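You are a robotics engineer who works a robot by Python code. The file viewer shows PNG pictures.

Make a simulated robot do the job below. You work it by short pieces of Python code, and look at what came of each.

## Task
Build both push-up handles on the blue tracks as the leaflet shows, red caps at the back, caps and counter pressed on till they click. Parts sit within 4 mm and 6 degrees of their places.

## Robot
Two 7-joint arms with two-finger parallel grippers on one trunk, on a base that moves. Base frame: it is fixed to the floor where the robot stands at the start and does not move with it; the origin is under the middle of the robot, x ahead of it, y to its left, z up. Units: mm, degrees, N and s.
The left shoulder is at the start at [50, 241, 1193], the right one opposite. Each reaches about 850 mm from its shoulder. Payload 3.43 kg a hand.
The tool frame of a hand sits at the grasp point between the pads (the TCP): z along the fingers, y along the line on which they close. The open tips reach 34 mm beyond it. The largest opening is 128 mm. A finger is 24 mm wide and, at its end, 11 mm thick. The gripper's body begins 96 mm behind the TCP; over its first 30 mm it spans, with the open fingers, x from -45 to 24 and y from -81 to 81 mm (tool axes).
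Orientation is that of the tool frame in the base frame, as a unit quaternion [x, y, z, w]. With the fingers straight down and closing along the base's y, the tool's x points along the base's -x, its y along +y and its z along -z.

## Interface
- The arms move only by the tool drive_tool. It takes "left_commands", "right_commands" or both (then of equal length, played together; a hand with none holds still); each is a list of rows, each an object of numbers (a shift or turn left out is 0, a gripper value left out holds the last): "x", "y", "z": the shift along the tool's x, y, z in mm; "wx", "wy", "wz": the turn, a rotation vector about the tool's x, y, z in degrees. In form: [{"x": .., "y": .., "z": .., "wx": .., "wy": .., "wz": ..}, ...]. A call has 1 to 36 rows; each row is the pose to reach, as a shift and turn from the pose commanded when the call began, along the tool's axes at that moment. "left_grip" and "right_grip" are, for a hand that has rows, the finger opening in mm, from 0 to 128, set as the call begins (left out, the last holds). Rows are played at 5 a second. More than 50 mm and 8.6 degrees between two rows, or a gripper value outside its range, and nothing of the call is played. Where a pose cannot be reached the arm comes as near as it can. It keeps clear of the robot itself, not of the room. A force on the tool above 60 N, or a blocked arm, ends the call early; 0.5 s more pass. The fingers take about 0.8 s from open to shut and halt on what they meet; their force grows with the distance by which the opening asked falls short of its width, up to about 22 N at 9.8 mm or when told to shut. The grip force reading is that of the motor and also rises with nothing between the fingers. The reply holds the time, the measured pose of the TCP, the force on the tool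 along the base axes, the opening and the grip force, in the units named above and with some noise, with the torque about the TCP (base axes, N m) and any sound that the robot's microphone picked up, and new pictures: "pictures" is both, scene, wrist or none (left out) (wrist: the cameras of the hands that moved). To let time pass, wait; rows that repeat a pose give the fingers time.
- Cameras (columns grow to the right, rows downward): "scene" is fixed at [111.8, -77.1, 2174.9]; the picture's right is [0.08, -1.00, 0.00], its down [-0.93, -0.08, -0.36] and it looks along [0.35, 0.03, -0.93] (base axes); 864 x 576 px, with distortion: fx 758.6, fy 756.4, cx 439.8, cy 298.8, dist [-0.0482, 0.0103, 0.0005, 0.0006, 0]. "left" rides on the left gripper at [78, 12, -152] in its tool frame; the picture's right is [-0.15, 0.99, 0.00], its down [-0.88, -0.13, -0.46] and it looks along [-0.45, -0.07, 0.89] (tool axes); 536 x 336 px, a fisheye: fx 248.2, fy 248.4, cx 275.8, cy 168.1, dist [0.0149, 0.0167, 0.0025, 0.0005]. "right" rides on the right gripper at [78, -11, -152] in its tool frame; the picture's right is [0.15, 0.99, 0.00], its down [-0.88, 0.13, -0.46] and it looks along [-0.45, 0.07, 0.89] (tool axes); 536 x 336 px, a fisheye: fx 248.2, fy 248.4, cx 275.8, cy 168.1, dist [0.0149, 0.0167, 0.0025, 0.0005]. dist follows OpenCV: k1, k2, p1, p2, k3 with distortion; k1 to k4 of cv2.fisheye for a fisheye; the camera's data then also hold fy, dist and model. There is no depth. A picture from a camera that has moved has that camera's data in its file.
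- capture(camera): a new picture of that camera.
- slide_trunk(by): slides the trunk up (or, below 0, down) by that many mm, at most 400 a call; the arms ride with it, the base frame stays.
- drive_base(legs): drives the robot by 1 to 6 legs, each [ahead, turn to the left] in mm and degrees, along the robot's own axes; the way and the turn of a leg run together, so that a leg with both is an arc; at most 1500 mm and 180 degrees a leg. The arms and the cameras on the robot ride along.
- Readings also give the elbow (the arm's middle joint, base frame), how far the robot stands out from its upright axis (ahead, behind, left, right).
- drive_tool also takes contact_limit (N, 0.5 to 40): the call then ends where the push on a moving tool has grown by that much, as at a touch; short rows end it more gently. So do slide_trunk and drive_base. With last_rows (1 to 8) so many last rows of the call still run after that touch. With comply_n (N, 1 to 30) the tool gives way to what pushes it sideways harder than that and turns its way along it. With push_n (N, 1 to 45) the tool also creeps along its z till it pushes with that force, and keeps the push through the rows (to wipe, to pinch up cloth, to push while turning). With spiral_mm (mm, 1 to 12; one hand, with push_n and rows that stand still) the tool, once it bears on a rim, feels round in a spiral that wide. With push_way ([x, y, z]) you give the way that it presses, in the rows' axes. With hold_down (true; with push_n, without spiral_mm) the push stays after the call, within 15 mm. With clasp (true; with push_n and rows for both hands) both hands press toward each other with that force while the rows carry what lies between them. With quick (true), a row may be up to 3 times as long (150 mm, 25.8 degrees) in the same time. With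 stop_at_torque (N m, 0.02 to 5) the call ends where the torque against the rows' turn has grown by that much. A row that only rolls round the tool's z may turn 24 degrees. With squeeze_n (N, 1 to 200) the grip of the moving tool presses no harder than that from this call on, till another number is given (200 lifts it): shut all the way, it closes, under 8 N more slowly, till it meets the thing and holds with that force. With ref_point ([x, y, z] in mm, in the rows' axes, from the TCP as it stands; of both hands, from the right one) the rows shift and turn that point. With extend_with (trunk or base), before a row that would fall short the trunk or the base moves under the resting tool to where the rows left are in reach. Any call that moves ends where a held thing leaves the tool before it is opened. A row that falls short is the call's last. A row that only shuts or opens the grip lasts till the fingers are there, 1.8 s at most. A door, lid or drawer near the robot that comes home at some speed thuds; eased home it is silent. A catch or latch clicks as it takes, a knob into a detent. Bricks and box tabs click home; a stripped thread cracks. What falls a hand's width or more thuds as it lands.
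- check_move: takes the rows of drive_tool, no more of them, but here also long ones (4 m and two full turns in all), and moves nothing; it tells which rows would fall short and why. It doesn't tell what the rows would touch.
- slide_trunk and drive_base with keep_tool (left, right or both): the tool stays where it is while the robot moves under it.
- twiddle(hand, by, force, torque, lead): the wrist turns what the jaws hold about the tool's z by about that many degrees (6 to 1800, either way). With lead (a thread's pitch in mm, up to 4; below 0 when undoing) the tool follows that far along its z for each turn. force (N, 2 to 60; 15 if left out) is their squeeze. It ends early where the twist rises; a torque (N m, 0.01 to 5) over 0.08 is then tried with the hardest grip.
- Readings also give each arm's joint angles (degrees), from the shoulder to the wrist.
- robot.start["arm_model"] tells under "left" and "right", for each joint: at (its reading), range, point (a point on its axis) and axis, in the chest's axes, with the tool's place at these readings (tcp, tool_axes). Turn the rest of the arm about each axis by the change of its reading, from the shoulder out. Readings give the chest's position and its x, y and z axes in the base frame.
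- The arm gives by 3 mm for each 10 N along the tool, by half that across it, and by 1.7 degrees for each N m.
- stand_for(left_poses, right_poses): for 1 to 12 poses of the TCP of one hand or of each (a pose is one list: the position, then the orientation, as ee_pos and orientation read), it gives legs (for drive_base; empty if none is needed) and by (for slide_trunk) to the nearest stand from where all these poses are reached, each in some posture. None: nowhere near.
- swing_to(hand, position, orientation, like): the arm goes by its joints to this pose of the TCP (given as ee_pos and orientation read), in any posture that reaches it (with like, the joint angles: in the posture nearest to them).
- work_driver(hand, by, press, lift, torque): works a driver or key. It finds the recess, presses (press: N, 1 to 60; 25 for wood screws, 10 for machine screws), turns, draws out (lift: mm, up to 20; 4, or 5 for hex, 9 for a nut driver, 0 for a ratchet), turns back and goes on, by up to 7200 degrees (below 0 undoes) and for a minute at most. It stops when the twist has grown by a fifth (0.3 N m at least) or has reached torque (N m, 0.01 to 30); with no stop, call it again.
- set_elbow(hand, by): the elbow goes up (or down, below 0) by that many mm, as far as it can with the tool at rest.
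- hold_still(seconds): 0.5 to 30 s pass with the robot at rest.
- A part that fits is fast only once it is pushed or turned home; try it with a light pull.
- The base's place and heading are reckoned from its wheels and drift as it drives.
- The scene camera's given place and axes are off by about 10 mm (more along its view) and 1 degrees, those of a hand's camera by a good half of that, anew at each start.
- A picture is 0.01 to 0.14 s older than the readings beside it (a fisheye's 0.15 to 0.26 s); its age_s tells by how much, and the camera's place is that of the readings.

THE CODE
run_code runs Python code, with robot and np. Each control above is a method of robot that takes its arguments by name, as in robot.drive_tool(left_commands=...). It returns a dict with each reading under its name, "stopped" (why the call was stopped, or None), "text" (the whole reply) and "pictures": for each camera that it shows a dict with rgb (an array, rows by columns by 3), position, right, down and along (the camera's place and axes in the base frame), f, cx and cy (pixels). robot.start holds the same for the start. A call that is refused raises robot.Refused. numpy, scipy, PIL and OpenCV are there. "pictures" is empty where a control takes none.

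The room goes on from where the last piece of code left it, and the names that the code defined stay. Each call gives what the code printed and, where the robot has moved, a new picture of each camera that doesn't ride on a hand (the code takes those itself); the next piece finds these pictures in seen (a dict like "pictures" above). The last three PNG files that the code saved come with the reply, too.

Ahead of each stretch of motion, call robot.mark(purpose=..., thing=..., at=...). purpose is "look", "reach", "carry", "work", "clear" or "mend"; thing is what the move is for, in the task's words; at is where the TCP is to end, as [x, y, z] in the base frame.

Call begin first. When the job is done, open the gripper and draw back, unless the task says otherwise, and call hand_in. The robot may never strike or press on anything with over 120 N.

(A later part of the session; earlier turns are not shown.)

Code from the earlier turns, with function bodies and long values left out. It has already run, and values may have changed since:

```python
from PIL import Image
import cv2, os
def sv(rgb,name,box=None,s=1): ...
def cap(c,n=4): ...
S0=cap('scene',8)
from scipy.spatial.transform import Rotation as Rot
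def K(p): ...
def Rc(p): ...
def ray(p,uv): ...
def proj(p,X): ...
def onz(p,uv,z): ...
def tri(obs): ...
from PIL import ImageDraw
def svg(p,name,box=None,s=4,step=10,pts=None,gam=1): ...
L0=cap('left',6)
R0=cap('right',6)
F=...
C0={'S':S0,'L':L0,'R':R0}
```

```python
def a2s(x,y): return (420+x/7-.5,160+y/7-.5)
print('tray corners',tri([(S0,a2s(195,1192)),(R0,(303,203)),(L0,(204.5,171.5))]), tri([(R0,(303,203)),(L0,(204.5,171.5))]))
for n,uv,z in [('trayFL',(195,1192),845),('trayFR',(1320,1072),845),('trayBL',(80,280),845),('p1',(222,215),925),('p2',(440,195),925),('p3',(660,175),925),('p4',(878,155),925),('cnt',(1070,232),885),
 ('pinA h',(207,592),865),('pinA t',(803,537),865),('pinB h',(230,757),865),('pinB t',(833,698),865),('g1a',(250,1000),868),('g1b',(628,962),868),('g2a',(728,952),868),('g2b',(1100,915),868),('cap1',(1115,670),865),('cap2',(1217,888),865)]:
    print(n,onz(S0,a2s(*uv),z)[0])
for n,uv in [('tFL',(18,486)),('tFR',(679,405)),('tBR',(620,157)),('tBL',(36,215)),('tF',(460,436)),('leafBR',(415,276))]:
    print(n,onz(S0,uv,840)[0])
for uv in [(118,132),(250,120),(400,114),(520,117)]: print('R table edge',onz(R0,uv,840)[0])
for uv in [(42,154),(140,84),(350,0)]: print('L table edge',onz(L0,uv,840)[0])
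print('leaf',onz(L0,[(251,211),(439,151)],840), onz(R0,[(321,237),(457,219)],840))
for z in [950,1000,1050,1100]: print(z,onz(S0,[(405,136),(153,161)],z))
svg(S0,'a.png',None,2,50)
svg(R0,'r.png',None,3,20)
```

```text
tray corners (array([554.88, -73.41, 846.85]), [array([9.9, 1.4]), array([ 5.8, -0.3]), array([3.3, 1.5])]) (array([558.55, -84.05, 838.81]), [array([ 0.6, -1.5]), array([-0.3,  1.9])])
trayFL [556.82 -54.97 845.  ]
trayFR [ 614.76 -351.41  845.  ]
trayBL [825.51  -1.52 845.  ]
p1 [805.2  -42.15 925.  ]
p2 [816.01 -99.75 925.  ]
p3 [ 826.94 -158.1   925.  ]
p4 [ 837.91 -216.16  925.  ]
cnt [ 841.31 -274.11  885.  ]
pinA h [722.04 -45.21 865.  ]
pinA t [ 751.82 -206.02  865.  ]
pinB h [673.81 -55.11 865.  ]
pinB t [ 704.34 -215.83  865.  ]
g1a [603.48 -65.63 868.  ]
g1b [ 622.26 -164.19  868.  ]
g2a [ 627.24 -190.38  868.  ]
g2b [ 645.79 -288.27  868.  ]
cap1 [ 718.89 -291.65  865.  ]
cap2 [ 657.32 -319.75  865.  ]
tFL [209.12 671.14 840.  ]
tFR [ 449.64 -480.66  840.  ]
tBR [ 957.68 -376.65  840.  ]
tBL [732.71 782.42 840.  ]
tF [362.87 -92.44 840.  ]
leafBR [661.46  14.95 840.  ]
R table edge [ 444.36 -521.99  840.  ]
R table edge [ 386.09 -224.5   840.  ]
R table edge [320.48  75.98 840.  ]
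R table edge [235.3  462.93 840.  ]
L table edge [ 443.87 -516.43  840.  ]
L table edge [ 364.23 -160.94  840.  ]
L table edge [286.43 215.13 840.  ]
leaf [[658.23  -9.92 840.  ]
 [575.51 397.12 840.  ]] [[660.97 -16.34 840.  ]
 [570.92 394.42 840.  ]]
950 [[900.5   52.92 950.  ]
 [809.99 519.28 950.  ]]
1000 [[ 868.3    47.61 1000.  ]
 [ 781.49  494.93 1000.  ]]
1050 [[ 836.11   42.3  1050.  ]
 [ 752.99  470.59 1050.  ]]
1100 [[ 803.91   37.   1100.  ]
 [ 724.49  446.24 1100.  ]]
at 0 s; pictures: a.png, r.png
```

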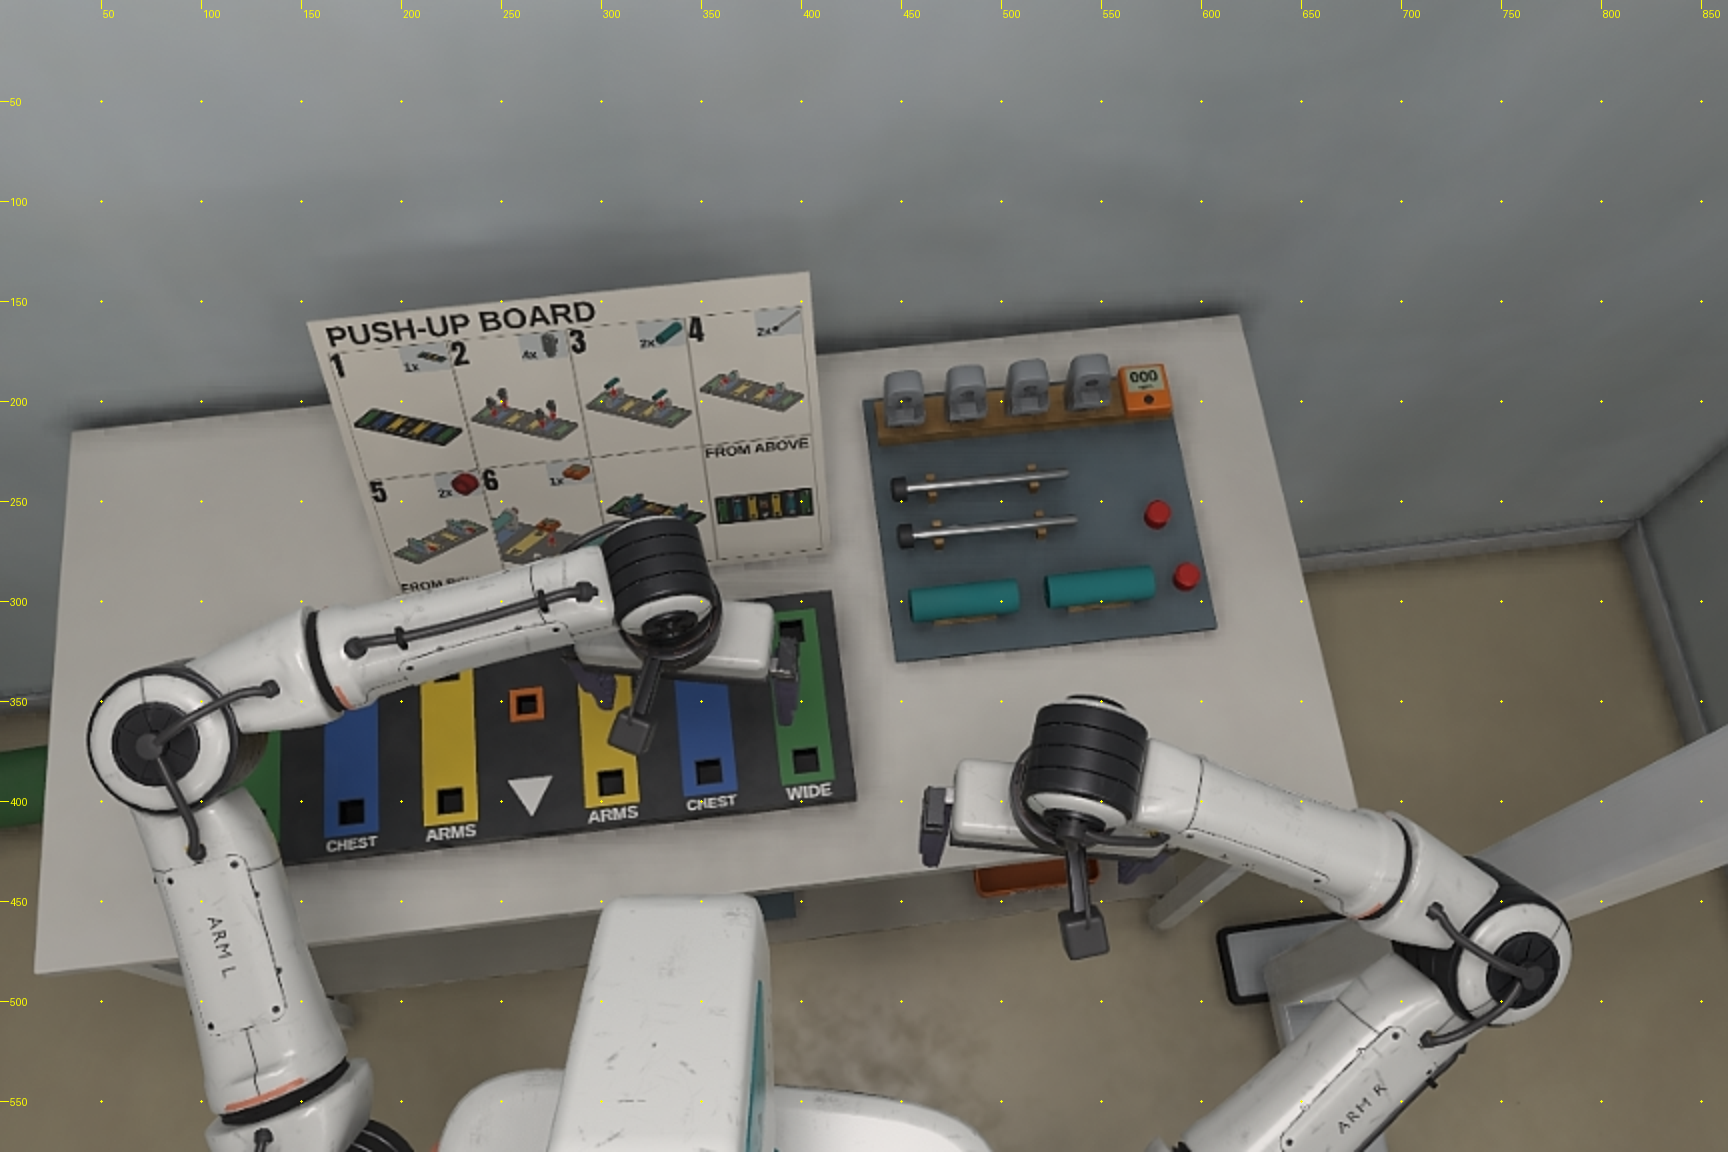

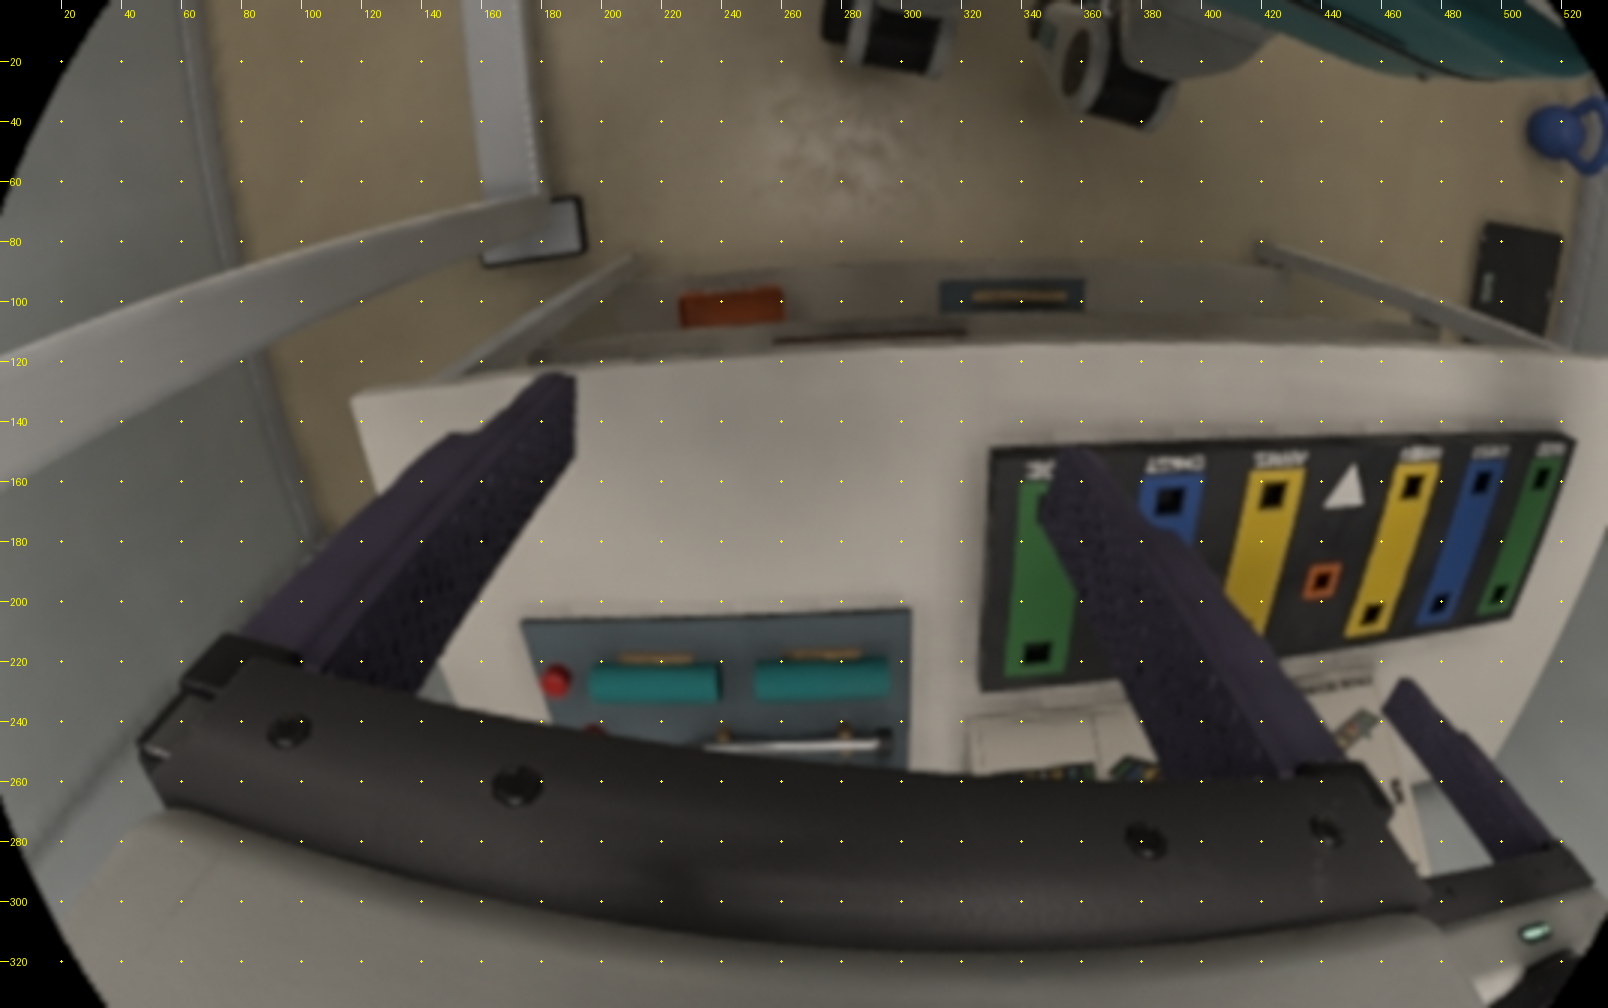

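```python
A=np.radians(11.8); U=np.array([np.cos(A),np.sin(A),0]); V=np.array([-np.sin(A),np.cos(A),0]); Z=np.array([0,0,1.])
TB=np.c_[U,V,Z]
def uvz(X): return np.array(X)@TB
def B(u,v,z): return TB@np.array([u,v,z],float)
for n,uv,z in [('w1',(298,24),50),('w1b',(312,24),50),('w2',(380,42),50),('w2b',(360,36),50),('foot',(192,84),0),('foot',(162,88),0),('post',(178,70),40),('leg',(208,86),0),('legL',(420,82),0),('shelf',(300,87),150),('shelf',(300,87),250),('body',(400,26),200),('body',(400,26),400),('teal',(500,26),900),('teal',(500,26),700)]:
    X=onz(R0,uv,z)[0];print(n,X,uvz(X))
print(onz(S0,[(610,465),(613,501),(580,464),(640,480)],0))
print(tri([(S0,(580,462)),(R0,(208,86))]))
print('orange tray',tri([(S0,(490,448)),(R0,(260,96))]))
svg(R0,'r.png',(240,0,536,130),5,20,gam=.6)
svg(L0,'l.png',(0,0,300,130),5,20,gam=.6)
svg(S0,'a.png',(180,420,720,576),3,20)
def q(R): return Rot.from_matrix(R).as_quat().tolist()
RD=TB@np.diag([-1,1,-1.])
poses=[list(B(*p))+q(RD) for p in [(774,-230,930),(774,-407,930),(765,-465,910),(559,312,960),(433,312,960),(433,-9,930)]]
print(robot.stand_for(right_poses=poses))
```

```text
w1 [ 102.11 -108.07   50.  ] [  77.85 -126.67   50.  ]
w1b [ 89.46 -41.65  50.  ] [ 79.05 -59.07  50.  ]
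w2 [ 96.73 317.02  50.  ] [159.51 290.54  50.  ]
w2b [ 94.6  205.38  50.  ] [134.6 181.7  50. ]
foot [ 473.11 -614.56    0.  ] [ 337.43 -698.32    0.  ]
foot [ 507.64 -792.53    0.  ] [ 334.84 -879.59    0.  ]
post [ 397.2  -684.25   40.  ] [ 248.88 -751.02   40.  ]
leg [ 476.4 -524.     0. ] [ 359.17 -610.35    0.  ]
legL [240.   639.54   0.  ] [365.72 576.95   0.  ]
shelf [399.33 -58.22 150.  ] [ 378.99 -138.65  150.  ]
shelf [386.13 -70.07 250.  ] [ 363.64 -147.55  250.  ]
body [ 13.71 337.13 200.  ] [ 82.36 327.2  200.  ]
body [ 55.97 240.75 400.  ] [104.01 224.21 400.  ]
teal [ 78.61 224.17 900.  ] [122.79 203.35 900.  ]
teal [ -4.71 431.57 700.  ] [ 83.64 423.42 700.  ]
[[ 471.85 -533.08    0.  ]
 [ 372.04 -542.05    0.  ]
 [ 468.07 -447.78    0.  ]
 [ 436.11 -618.19    0.  ]]
(array([ 316.57, -290.15,  926.07]), [array([0.1, 1.9]), array([0. , 1.9])])
orange tray (array([  740.04,  -273.  , -1326.1 ]), [array([ 3.2, -2.8]), array([ 1.5, -1.1])])
{'stopped': None, 'text': 'legs: None\nby: None', 'legs': None, 'by': None, 'pictures': {}}
at 0 s; pictures: scene, r.png, l.png, a.png
```

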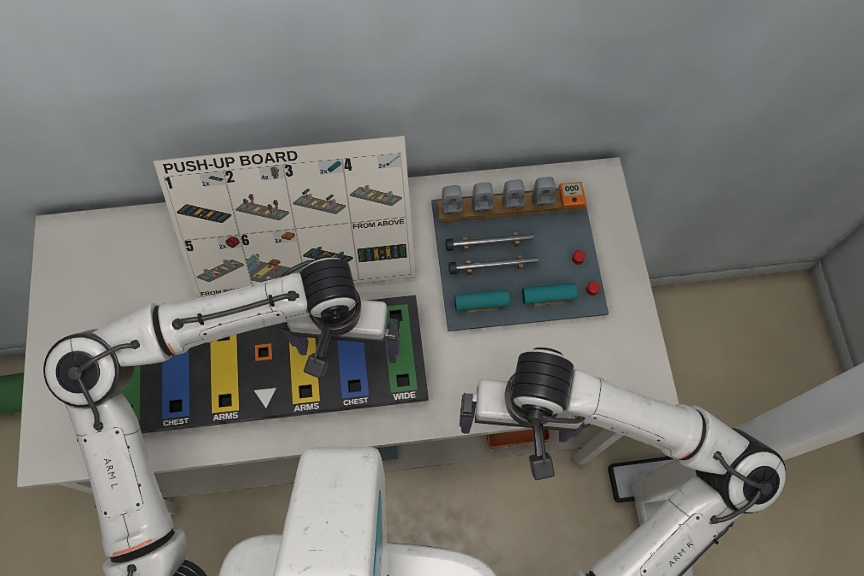

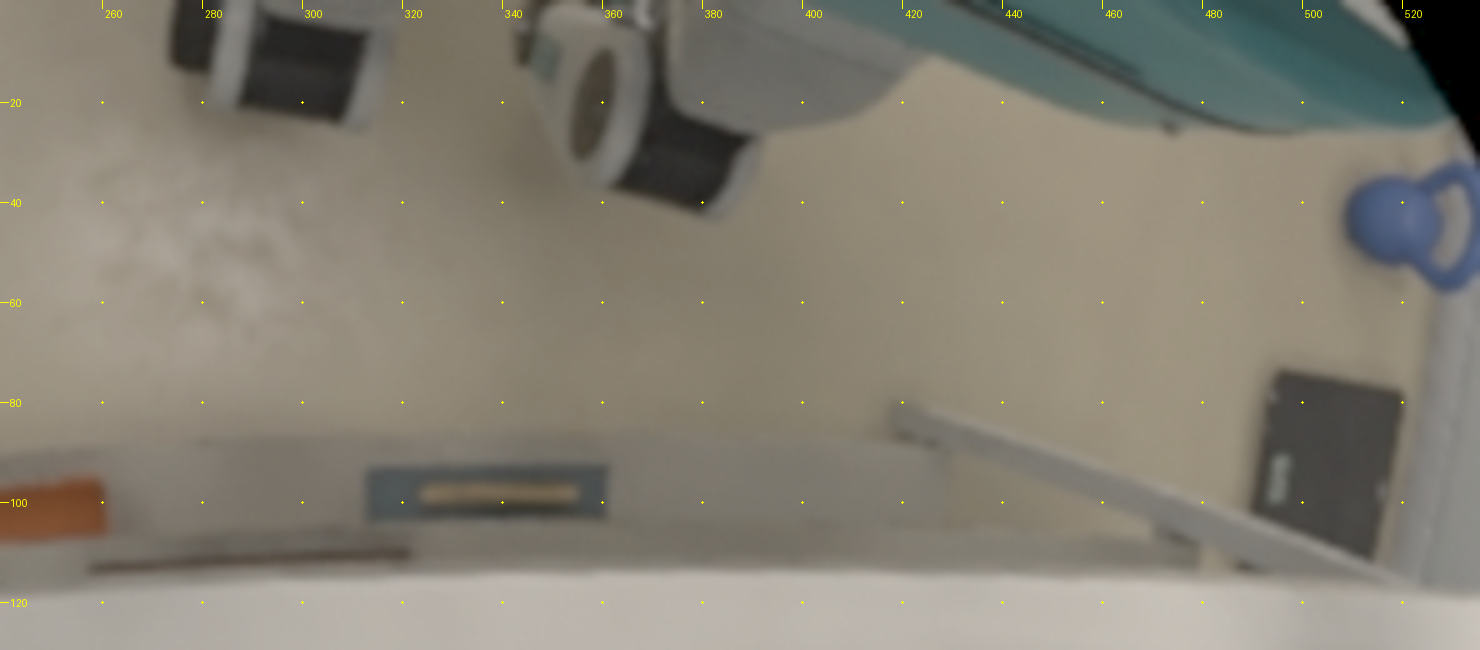

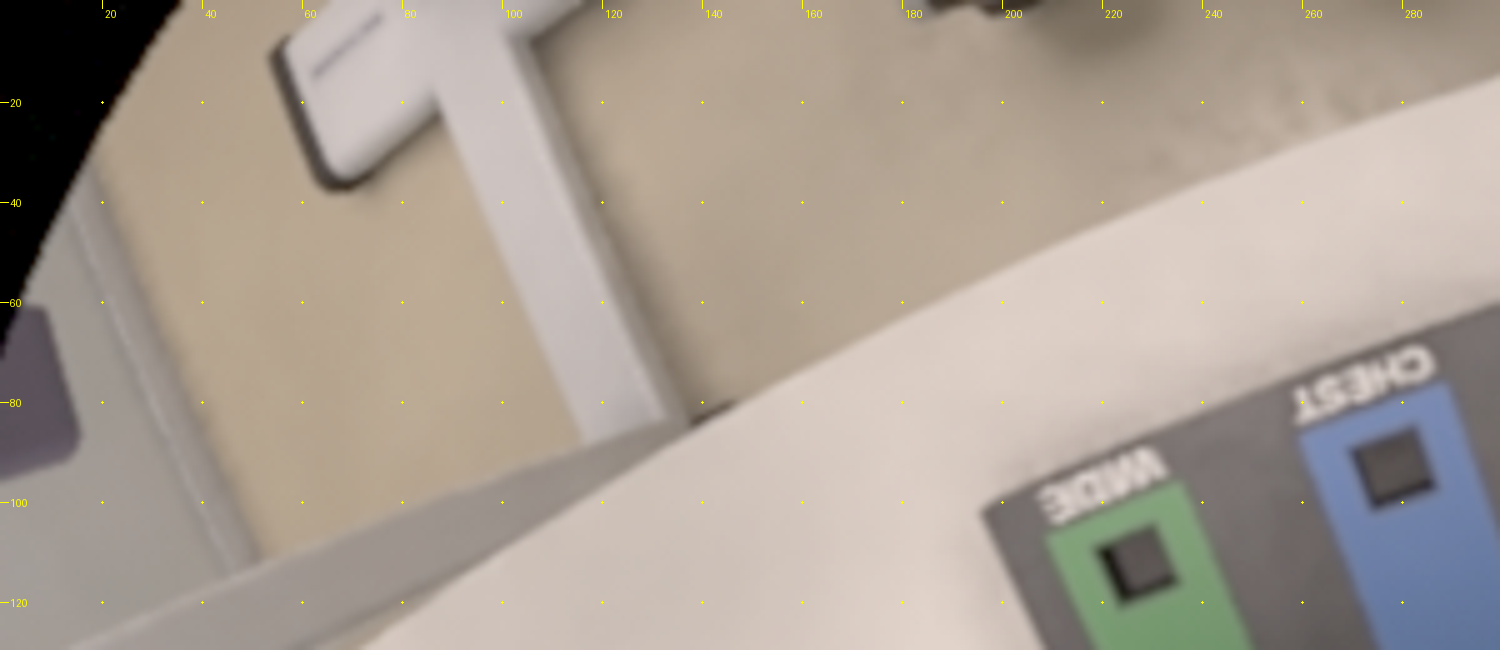

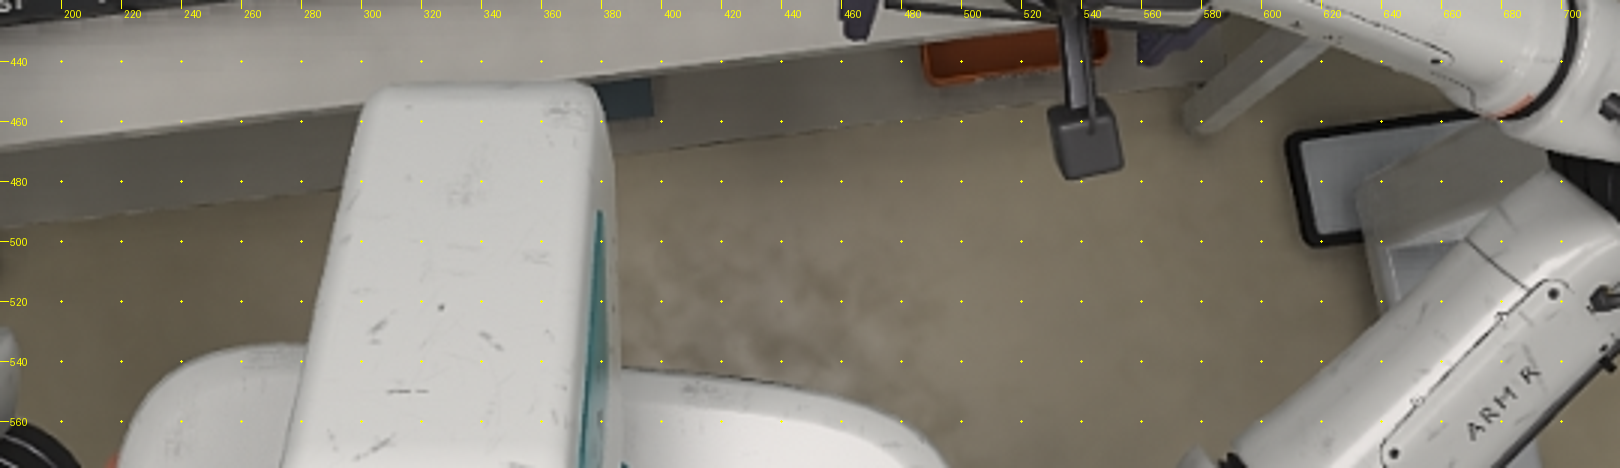

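```python
AM=robot.start['arm_model']
def fk(h,qq,full=False):
    m=AM[h];R=np.eye(3);t=np.zeros(3);pts=[];ax=[]
    for i in range(7):
        p=np.array(m['point'][i]);a=np.array(m['axis'][i]);a=a/np.linalg.norm(a)
        pts.append(R@p+t);ax.append(R@a)
        Ri=cv2.Rodrigues(a*np.radians(qq[i]-m['at'][i]))[0]
        t=t+R@(p-Ri@p);R=R@Ri
    P_=R@np.array(m['tcp'])+t;RR=R@np.array(m['tool_axes']).T
    return (P_,RR,np.array(pts),np.array(ax)) if full else (P_,RR)
def ik(h,P_,R_,q0,it=60,ns=.05):
    qq=np.array(q0,float);rg=np.array(AM[h]['range']);mid=rg.mean(1);hw=(rg[:,1]-rg[:,0])/2
    for k in range(it):
        p,R,pts,ax=fk(h,qq,True)
        e=np.r_[P_-p,250*Rot.from_matrix(R_@R.T).as_rotvec()]
        J=np.r_[np.cross(ax,p-pts).T,250*ax.T]
        w=1/(1+30*np.abs((qq-mid)/hw)**12)
        Ji=(w[:,None]*J.T)@np.linalg.inv(J@(w[:,None]*J.T)+50*np.eye(6))
        dq=Ji@e+(np.eye(7)-Ji@J)@(-ns*((qq-mid)/hw)**5)*(k<it-5)
        dq*=min(1,.2/max(np.abs(dq).max(),1e-9))
        qq=np.clip(qq+np.degrees(dq),rg[:,0],rg[:,1])
    return qq,np.linalg.norm(e),pts
def Rz(d): return Rot.from_euler('z',d,degrees=True).as_matrix()
def Ry(d): return Rot.from_euler('y',d,degrees=True).as_matrix()
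def Rx(d): return Rot.from_euler('x',d,degrees=True).as_matrix()
D0=np.diag([-1,1,-1.])
def ori(yaw=0,tilt=0): return TB@Rz(yaw)@Ry(-tilt)@D0   # tilt>0: fingers point away from the camera side
def simpath(h,stand,seq,q0):
    c=B(stand[0],stand[1],stand[3]);Rb=TB@Rz(stand[2]);qq=np.array(q0)
    for n,p,R in seq:
        Pt=Rb.T@(B(*p)-c);Rt=Rb.T@R;p0,R0_=fk(h,qq);rv=Rot.from_matrix(Rt@R0_.T).as_rotvec()
        for s in np.linspace(0,1,9)[1:]:
            qq,e,pts=ik(h,p0+(Pt-p0)*s,Rot.from_rotvec(rv*s).as_matrix()@R0_,qq,15)
        print(n,np.round(qq),round(e,1),'elb',np.round(uvz(Rb@pts[3]+c)))
    return qq
q0=robot.start['right_joint angles']
seq=[('p4',(774,-407,930),ori(0,0)),('RB',(559,-9,930),ori(0,0)),('p3',(774,-348,930),ori(0,0)),('LB',(559,312,930),ori(0,0)),
('p2',(774,-289,930),ori()),('mid',(600,0,1000),ori(90)),('LF',(433,312,930),ori(179.9)),('mid',(600,0,1000),ori(90)),('p1',(774,-230,930),ori()),('mid',(600,-100,1000),ori(90)),('RF',(433,-9,930),ori(179.9)),
('g',(572,-262,880),ori(90)),('gL',(496,312,920),ori(0)),('g',(572,-388,880),ori(-90)),('gR',(496,-9,920),ori(0)),('cnt',(765,-465,910),ori()),('cnt',(515,151,910),ori())]
simpath('right',(125,15,25,1192),seq,q0)
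```

```text
p4 [  90.   78.  -95.   59.  -87.   85. -172.] 8.4 elb [ 474. -418. 1190.]
RB [ 90.  53. -95. 121. -93.  86. -87.] 0.0 elb [ 556. -309. 1190.]
p3 [  88.   76.  -92.   68.  -89.   86. -164.] 0.0 elb [ 481. -412. 1187.]
LB [ 90. -11. -96.  49. -86.  85. -95.] 0.0 elb [ 511.   16. 1189.]
p2 [  92.   73.  -97.   73.  -88.   85. -155.] 0.0 elb [ 495. -399. 1192.]
mid [  84.   49.  -74.  111.  -90.  102. -172.] 48.5 elb [ 563. -292. 1175.]
LF [  90.  -10.  -95.   76.  -90.   84. -172.] 335.3 elb [ 516.   11. 1190.]
mid [  84.   49.  -74.  111.  -90.  102. -172.] 48.5 elb [ 563. -292. 1175.]
p1 [  90.   68.  -95.   76.  -89.   85. -147.] 0.0 elb [ 514. -378. 1190.]
mid [  74.   67.  -62.  120.  -89.  104. -172.] 91.7 elb [ 513. -377. 1163.]
RF [ 128.   30. -135.  144.  -91.   51. -172.] 264.7 elb [ 539. -218. 1347.]
g [  -6.  114.  -28.  127.  -90.   49. -172.] 177.8 elb [ 420. -430. 1307.]
gL [-66. 147.  69.  91. -75.  66. -69.] 320.0 elb [ 563. -216. 1295.]
g [ 18. 119. -60. 113. -74.  46. -69.] 0.0 elb [ 362. -450. 1322.]
gR [ 75.  51. -81. 132. -99.  94. -75.] 0.0 elb [ 553. -304. 1139.]
cnt [  73.   79.  -77.   51.  -90.   84. -172.] 50.3 elb [ 466. -424. 1174.]
cnt [ 86.  21. -94. 102. -95.  86. -74.] 0.0 elb [ 579. -142. 1170.]
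at 0 s; pictures: none, as the robot has not moved
```

```python
ST=dict(robot.start)
def upd(r):
    for k,v in r.items():
        if k!='pictures': ST[k]=v
    return r
print(robot.capture(camera='right').keys())
robot.mark(purpose='reach',thing='handle post',at=[487,62,1153])
r=upd(robot.drive_base(legs=[[122,33.8]]))
print(r['text'])
R1=cap('right',4);L1=cap('left',4);S1=cap('scene',4)
print({k:v for k,v in R1.items() if k!='rgb'})
svg(R1,'r.png',None,3,20);svg(L1,'l.png',None,3,20)
```

```text
dict_keys(['stopped', 'text', 'taken', 'pictures'])
clock: 6.0
left_ee_pos: [450.8, 299.0, 1099.9]
left_orientation: [-0.247, 0.969, 0.0, 0.001]
left_contact_force: [0.7, 0.2, -0.3]
left_ft_torque: [-0.05, 0.01, 0.0]
left_width: 127.9
left_gripper_force: 0.0
left_joint angles: [116.4, 24.0, -97.6, 94.7, 114.2, -91.5, 69.5]
left_elbow: [210.2, 478.3, 1320.9]
right_ee_pos: [476.6, 19.7, 1153.5]
right_orientation: [-0.247, 0.969, 0.0, 0.0]
right_contact_force: [-0.2, -0.3, 0.3]
right_ft_torque: [-0.01, 0.01, -0.02]
right_width: 128.1
right_gripper_force: 0.0
right_joint angles: [106.0, 45.8, -67.0, 119.3, -61.4, 113.1, -98.2]
right_elbow: [555.3, -243.3, 1262.8]
trunk travel left (down, up): [-364.0, 37.0]
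robot x, y, heading: [103.6, 28.1, 28.5]
stands out: [480.0, 280.0, 410.0, 518.0]
chest position: [104.1, 26.5, 1192.9]
chest axes: [[0.8785, 0.4778, 0.0], [-0.4778, 0.8785, 0.0], [0.0, 0.0, 1.0]]
stops so far: 1
stopped in leg 1: the robot was blocked (the scanner: something stands in the base's way); the commanded pose is now the measured one
{'position': array([ 413.2,  -26.5, 1304.2]), 'right': array([-0.6,  0.8,  0. ]), 'down': array([0.71, 0.53, 0.45]), 'along': array([ 0.36,  0.27, -0.89]), 'f': 248.2, 'cx': 275.8, 'cy': 168.1, 'fy': 248.4, 'dist': array([0.01, 0.02, 0.  , 0.  ]), 'model': 'fisheye', 'age_s': 0.247}
at 6 s; pictures: scene, r.png, l.png
```

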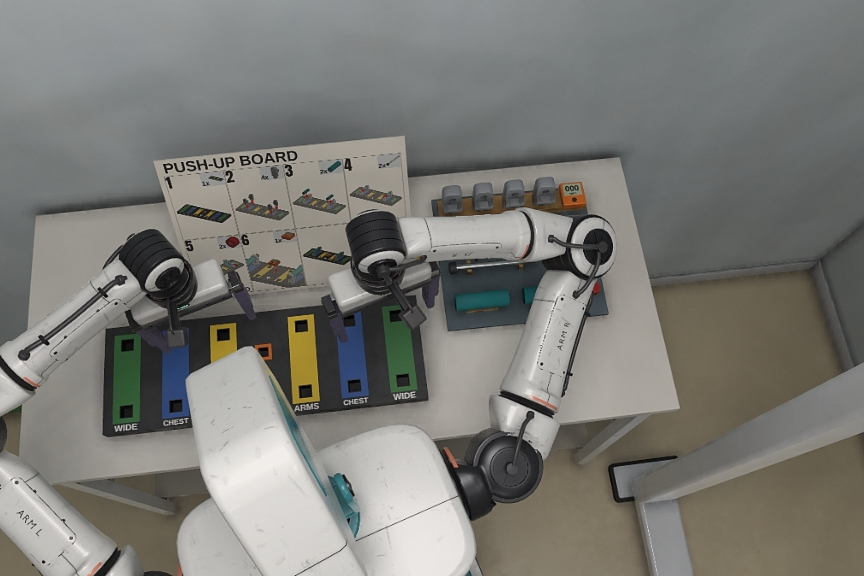

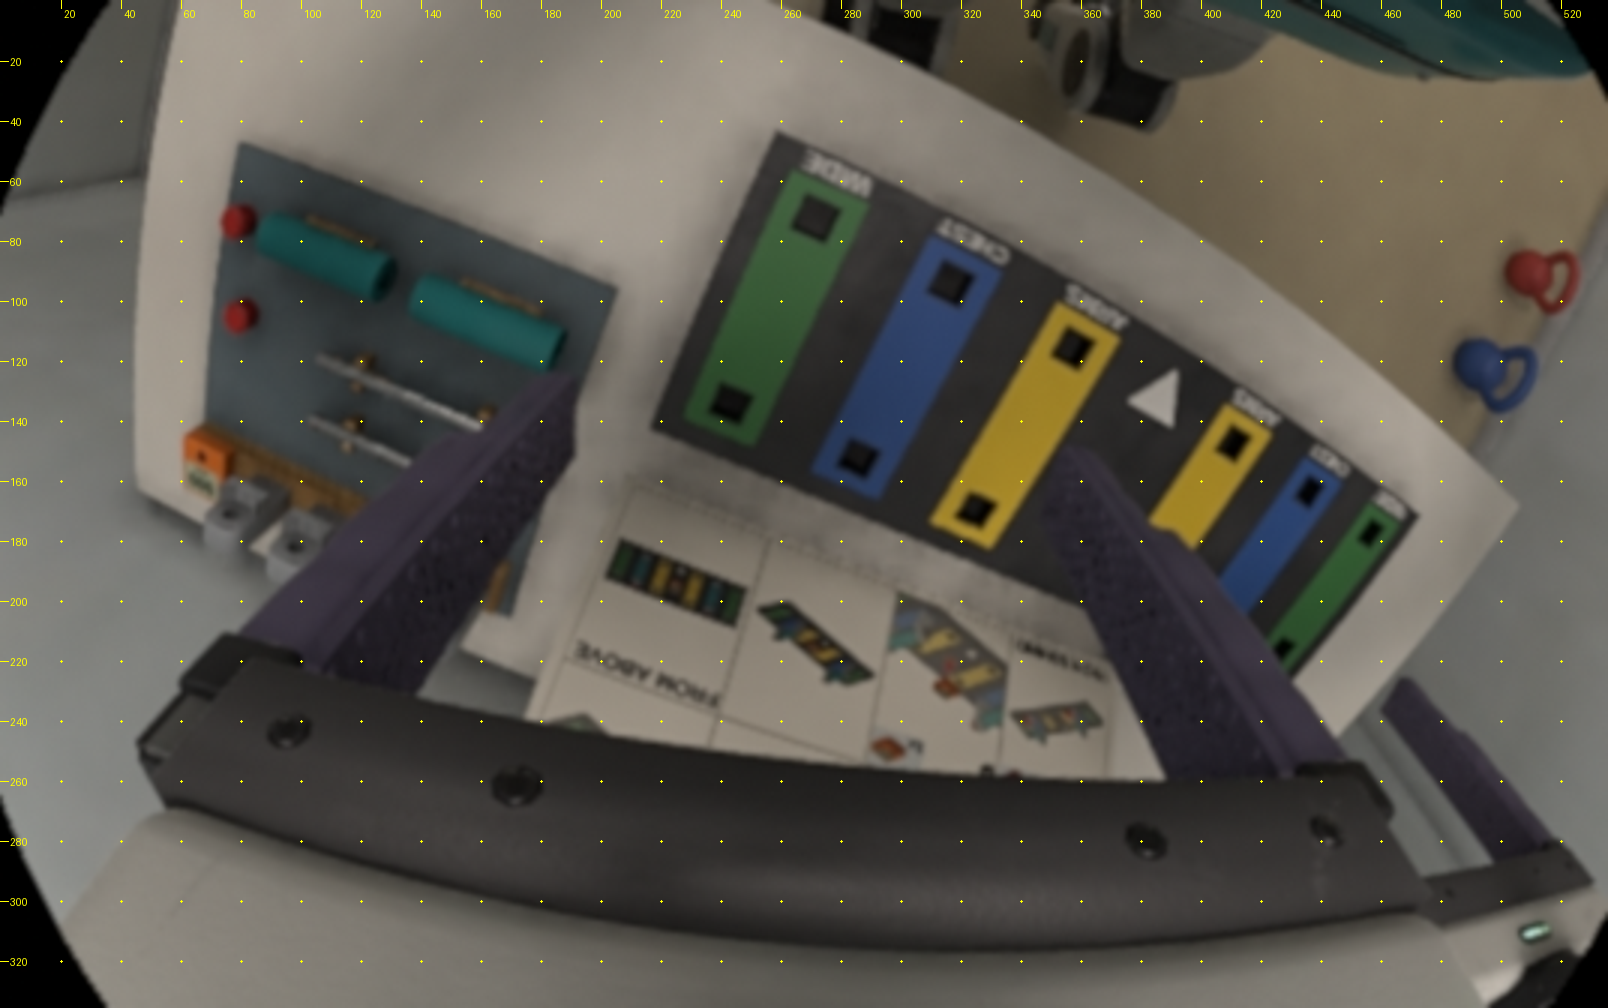

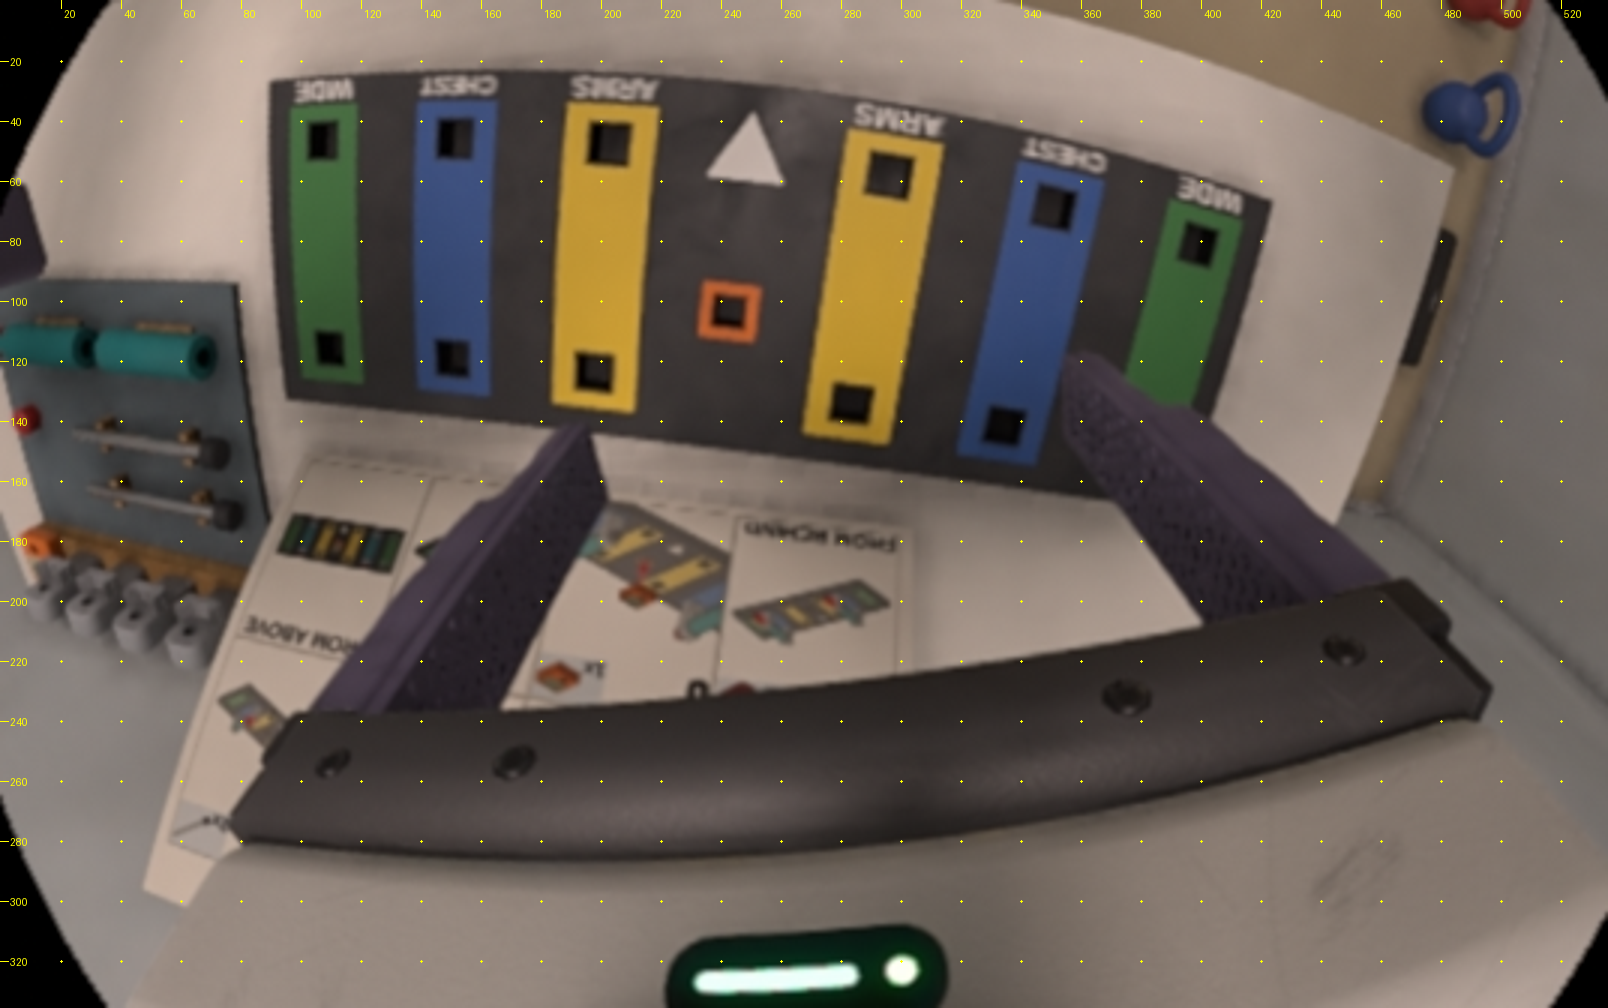

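```python
def cap(c,n=4):
    ps=[robot.capture(camera=c)['pictures'][c] for i in range(n)]
    p=dict(ps[-1]); p['rgb']=np.mean([np.asarray(x['rgb']).astype(np.float32) for x in ps],0)
    for k in ['position','right','down','along']: p[k]=np.mean([x[k] for x in ps],0)
    p['sd']=(np.std([x['position'] for x in ps],0),np.degrees(np.std([x['along'] for x in ps],0)))
    p['cam']=c; p['stand']=STAND
    return p
STAND=1
R1=cap('right',6);L1=cap('left',6)
print(R1['sd'],L1['sd'])
print(robot.capture(camera='right')['text'])
for p,c in [(L0,'left'),(R0,'right'),(S0,'scene')]: p['cam']=c;p['stand']=0
S1['cam']='scene';S1['stand']=0
# rectified views
def rect(p,z,u0,u1,v0,v1,s=2):
    uu,vv=np.meshgrid(np.arange(u1,u0,-1/s),np.arange(v1,v0,-1/s),indexing='ij')
    X=np.c_[uu.ravel(),vv.ravel(),np.full(uu.size,z)]@TB.T
    m=proj(p,X).reshape(uu.shape+(2,)).astype(np.float32)
    im=cv2.remap(np.asarray(p['rgb']).astype(np.float32),m[...,0],m[...,1],cv2.INTER_CUBIC)
    im=Image.fromarray(np.clip(im,0,255).astype(np.uint8));d=ImageDraw.Draw(im)
    st=20 if s<5 else 10
    for u in range(int(u0//st+1)*st,int(u1),st):
        d.text((0,(u1-u)*s-5),str(u),fill=(255,255,0))
        for v in range(int(v0//st+1)*st,int(v1),st):
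            d.ellipse([(v1-v)*s-1,(u1-u)*s-1,(v1-v)*s+1,(u1-u)*s+1],fill=(255,255,0))
    for v in range(int(v0//st+1)*st,int(v1),st): d.text(((v1-v)*s-8,0),str(v),fill=(255,255,0))
    return im
rect(L1,860,370,630,-160,460,2.5).save('l.png');rect(R1,860,370,630,-160,460,2.5).save('r.png');rect(S1,860,370,630,-160,460,2.5).save('a.png')
```

```text
(array([0., 0., 0.]), array([0., 0., 0.])) (array([0., 0., 0.]), array([0., 0., 0.]))
taken
at 6 s; pictures: l.png, r.png, a.png
```

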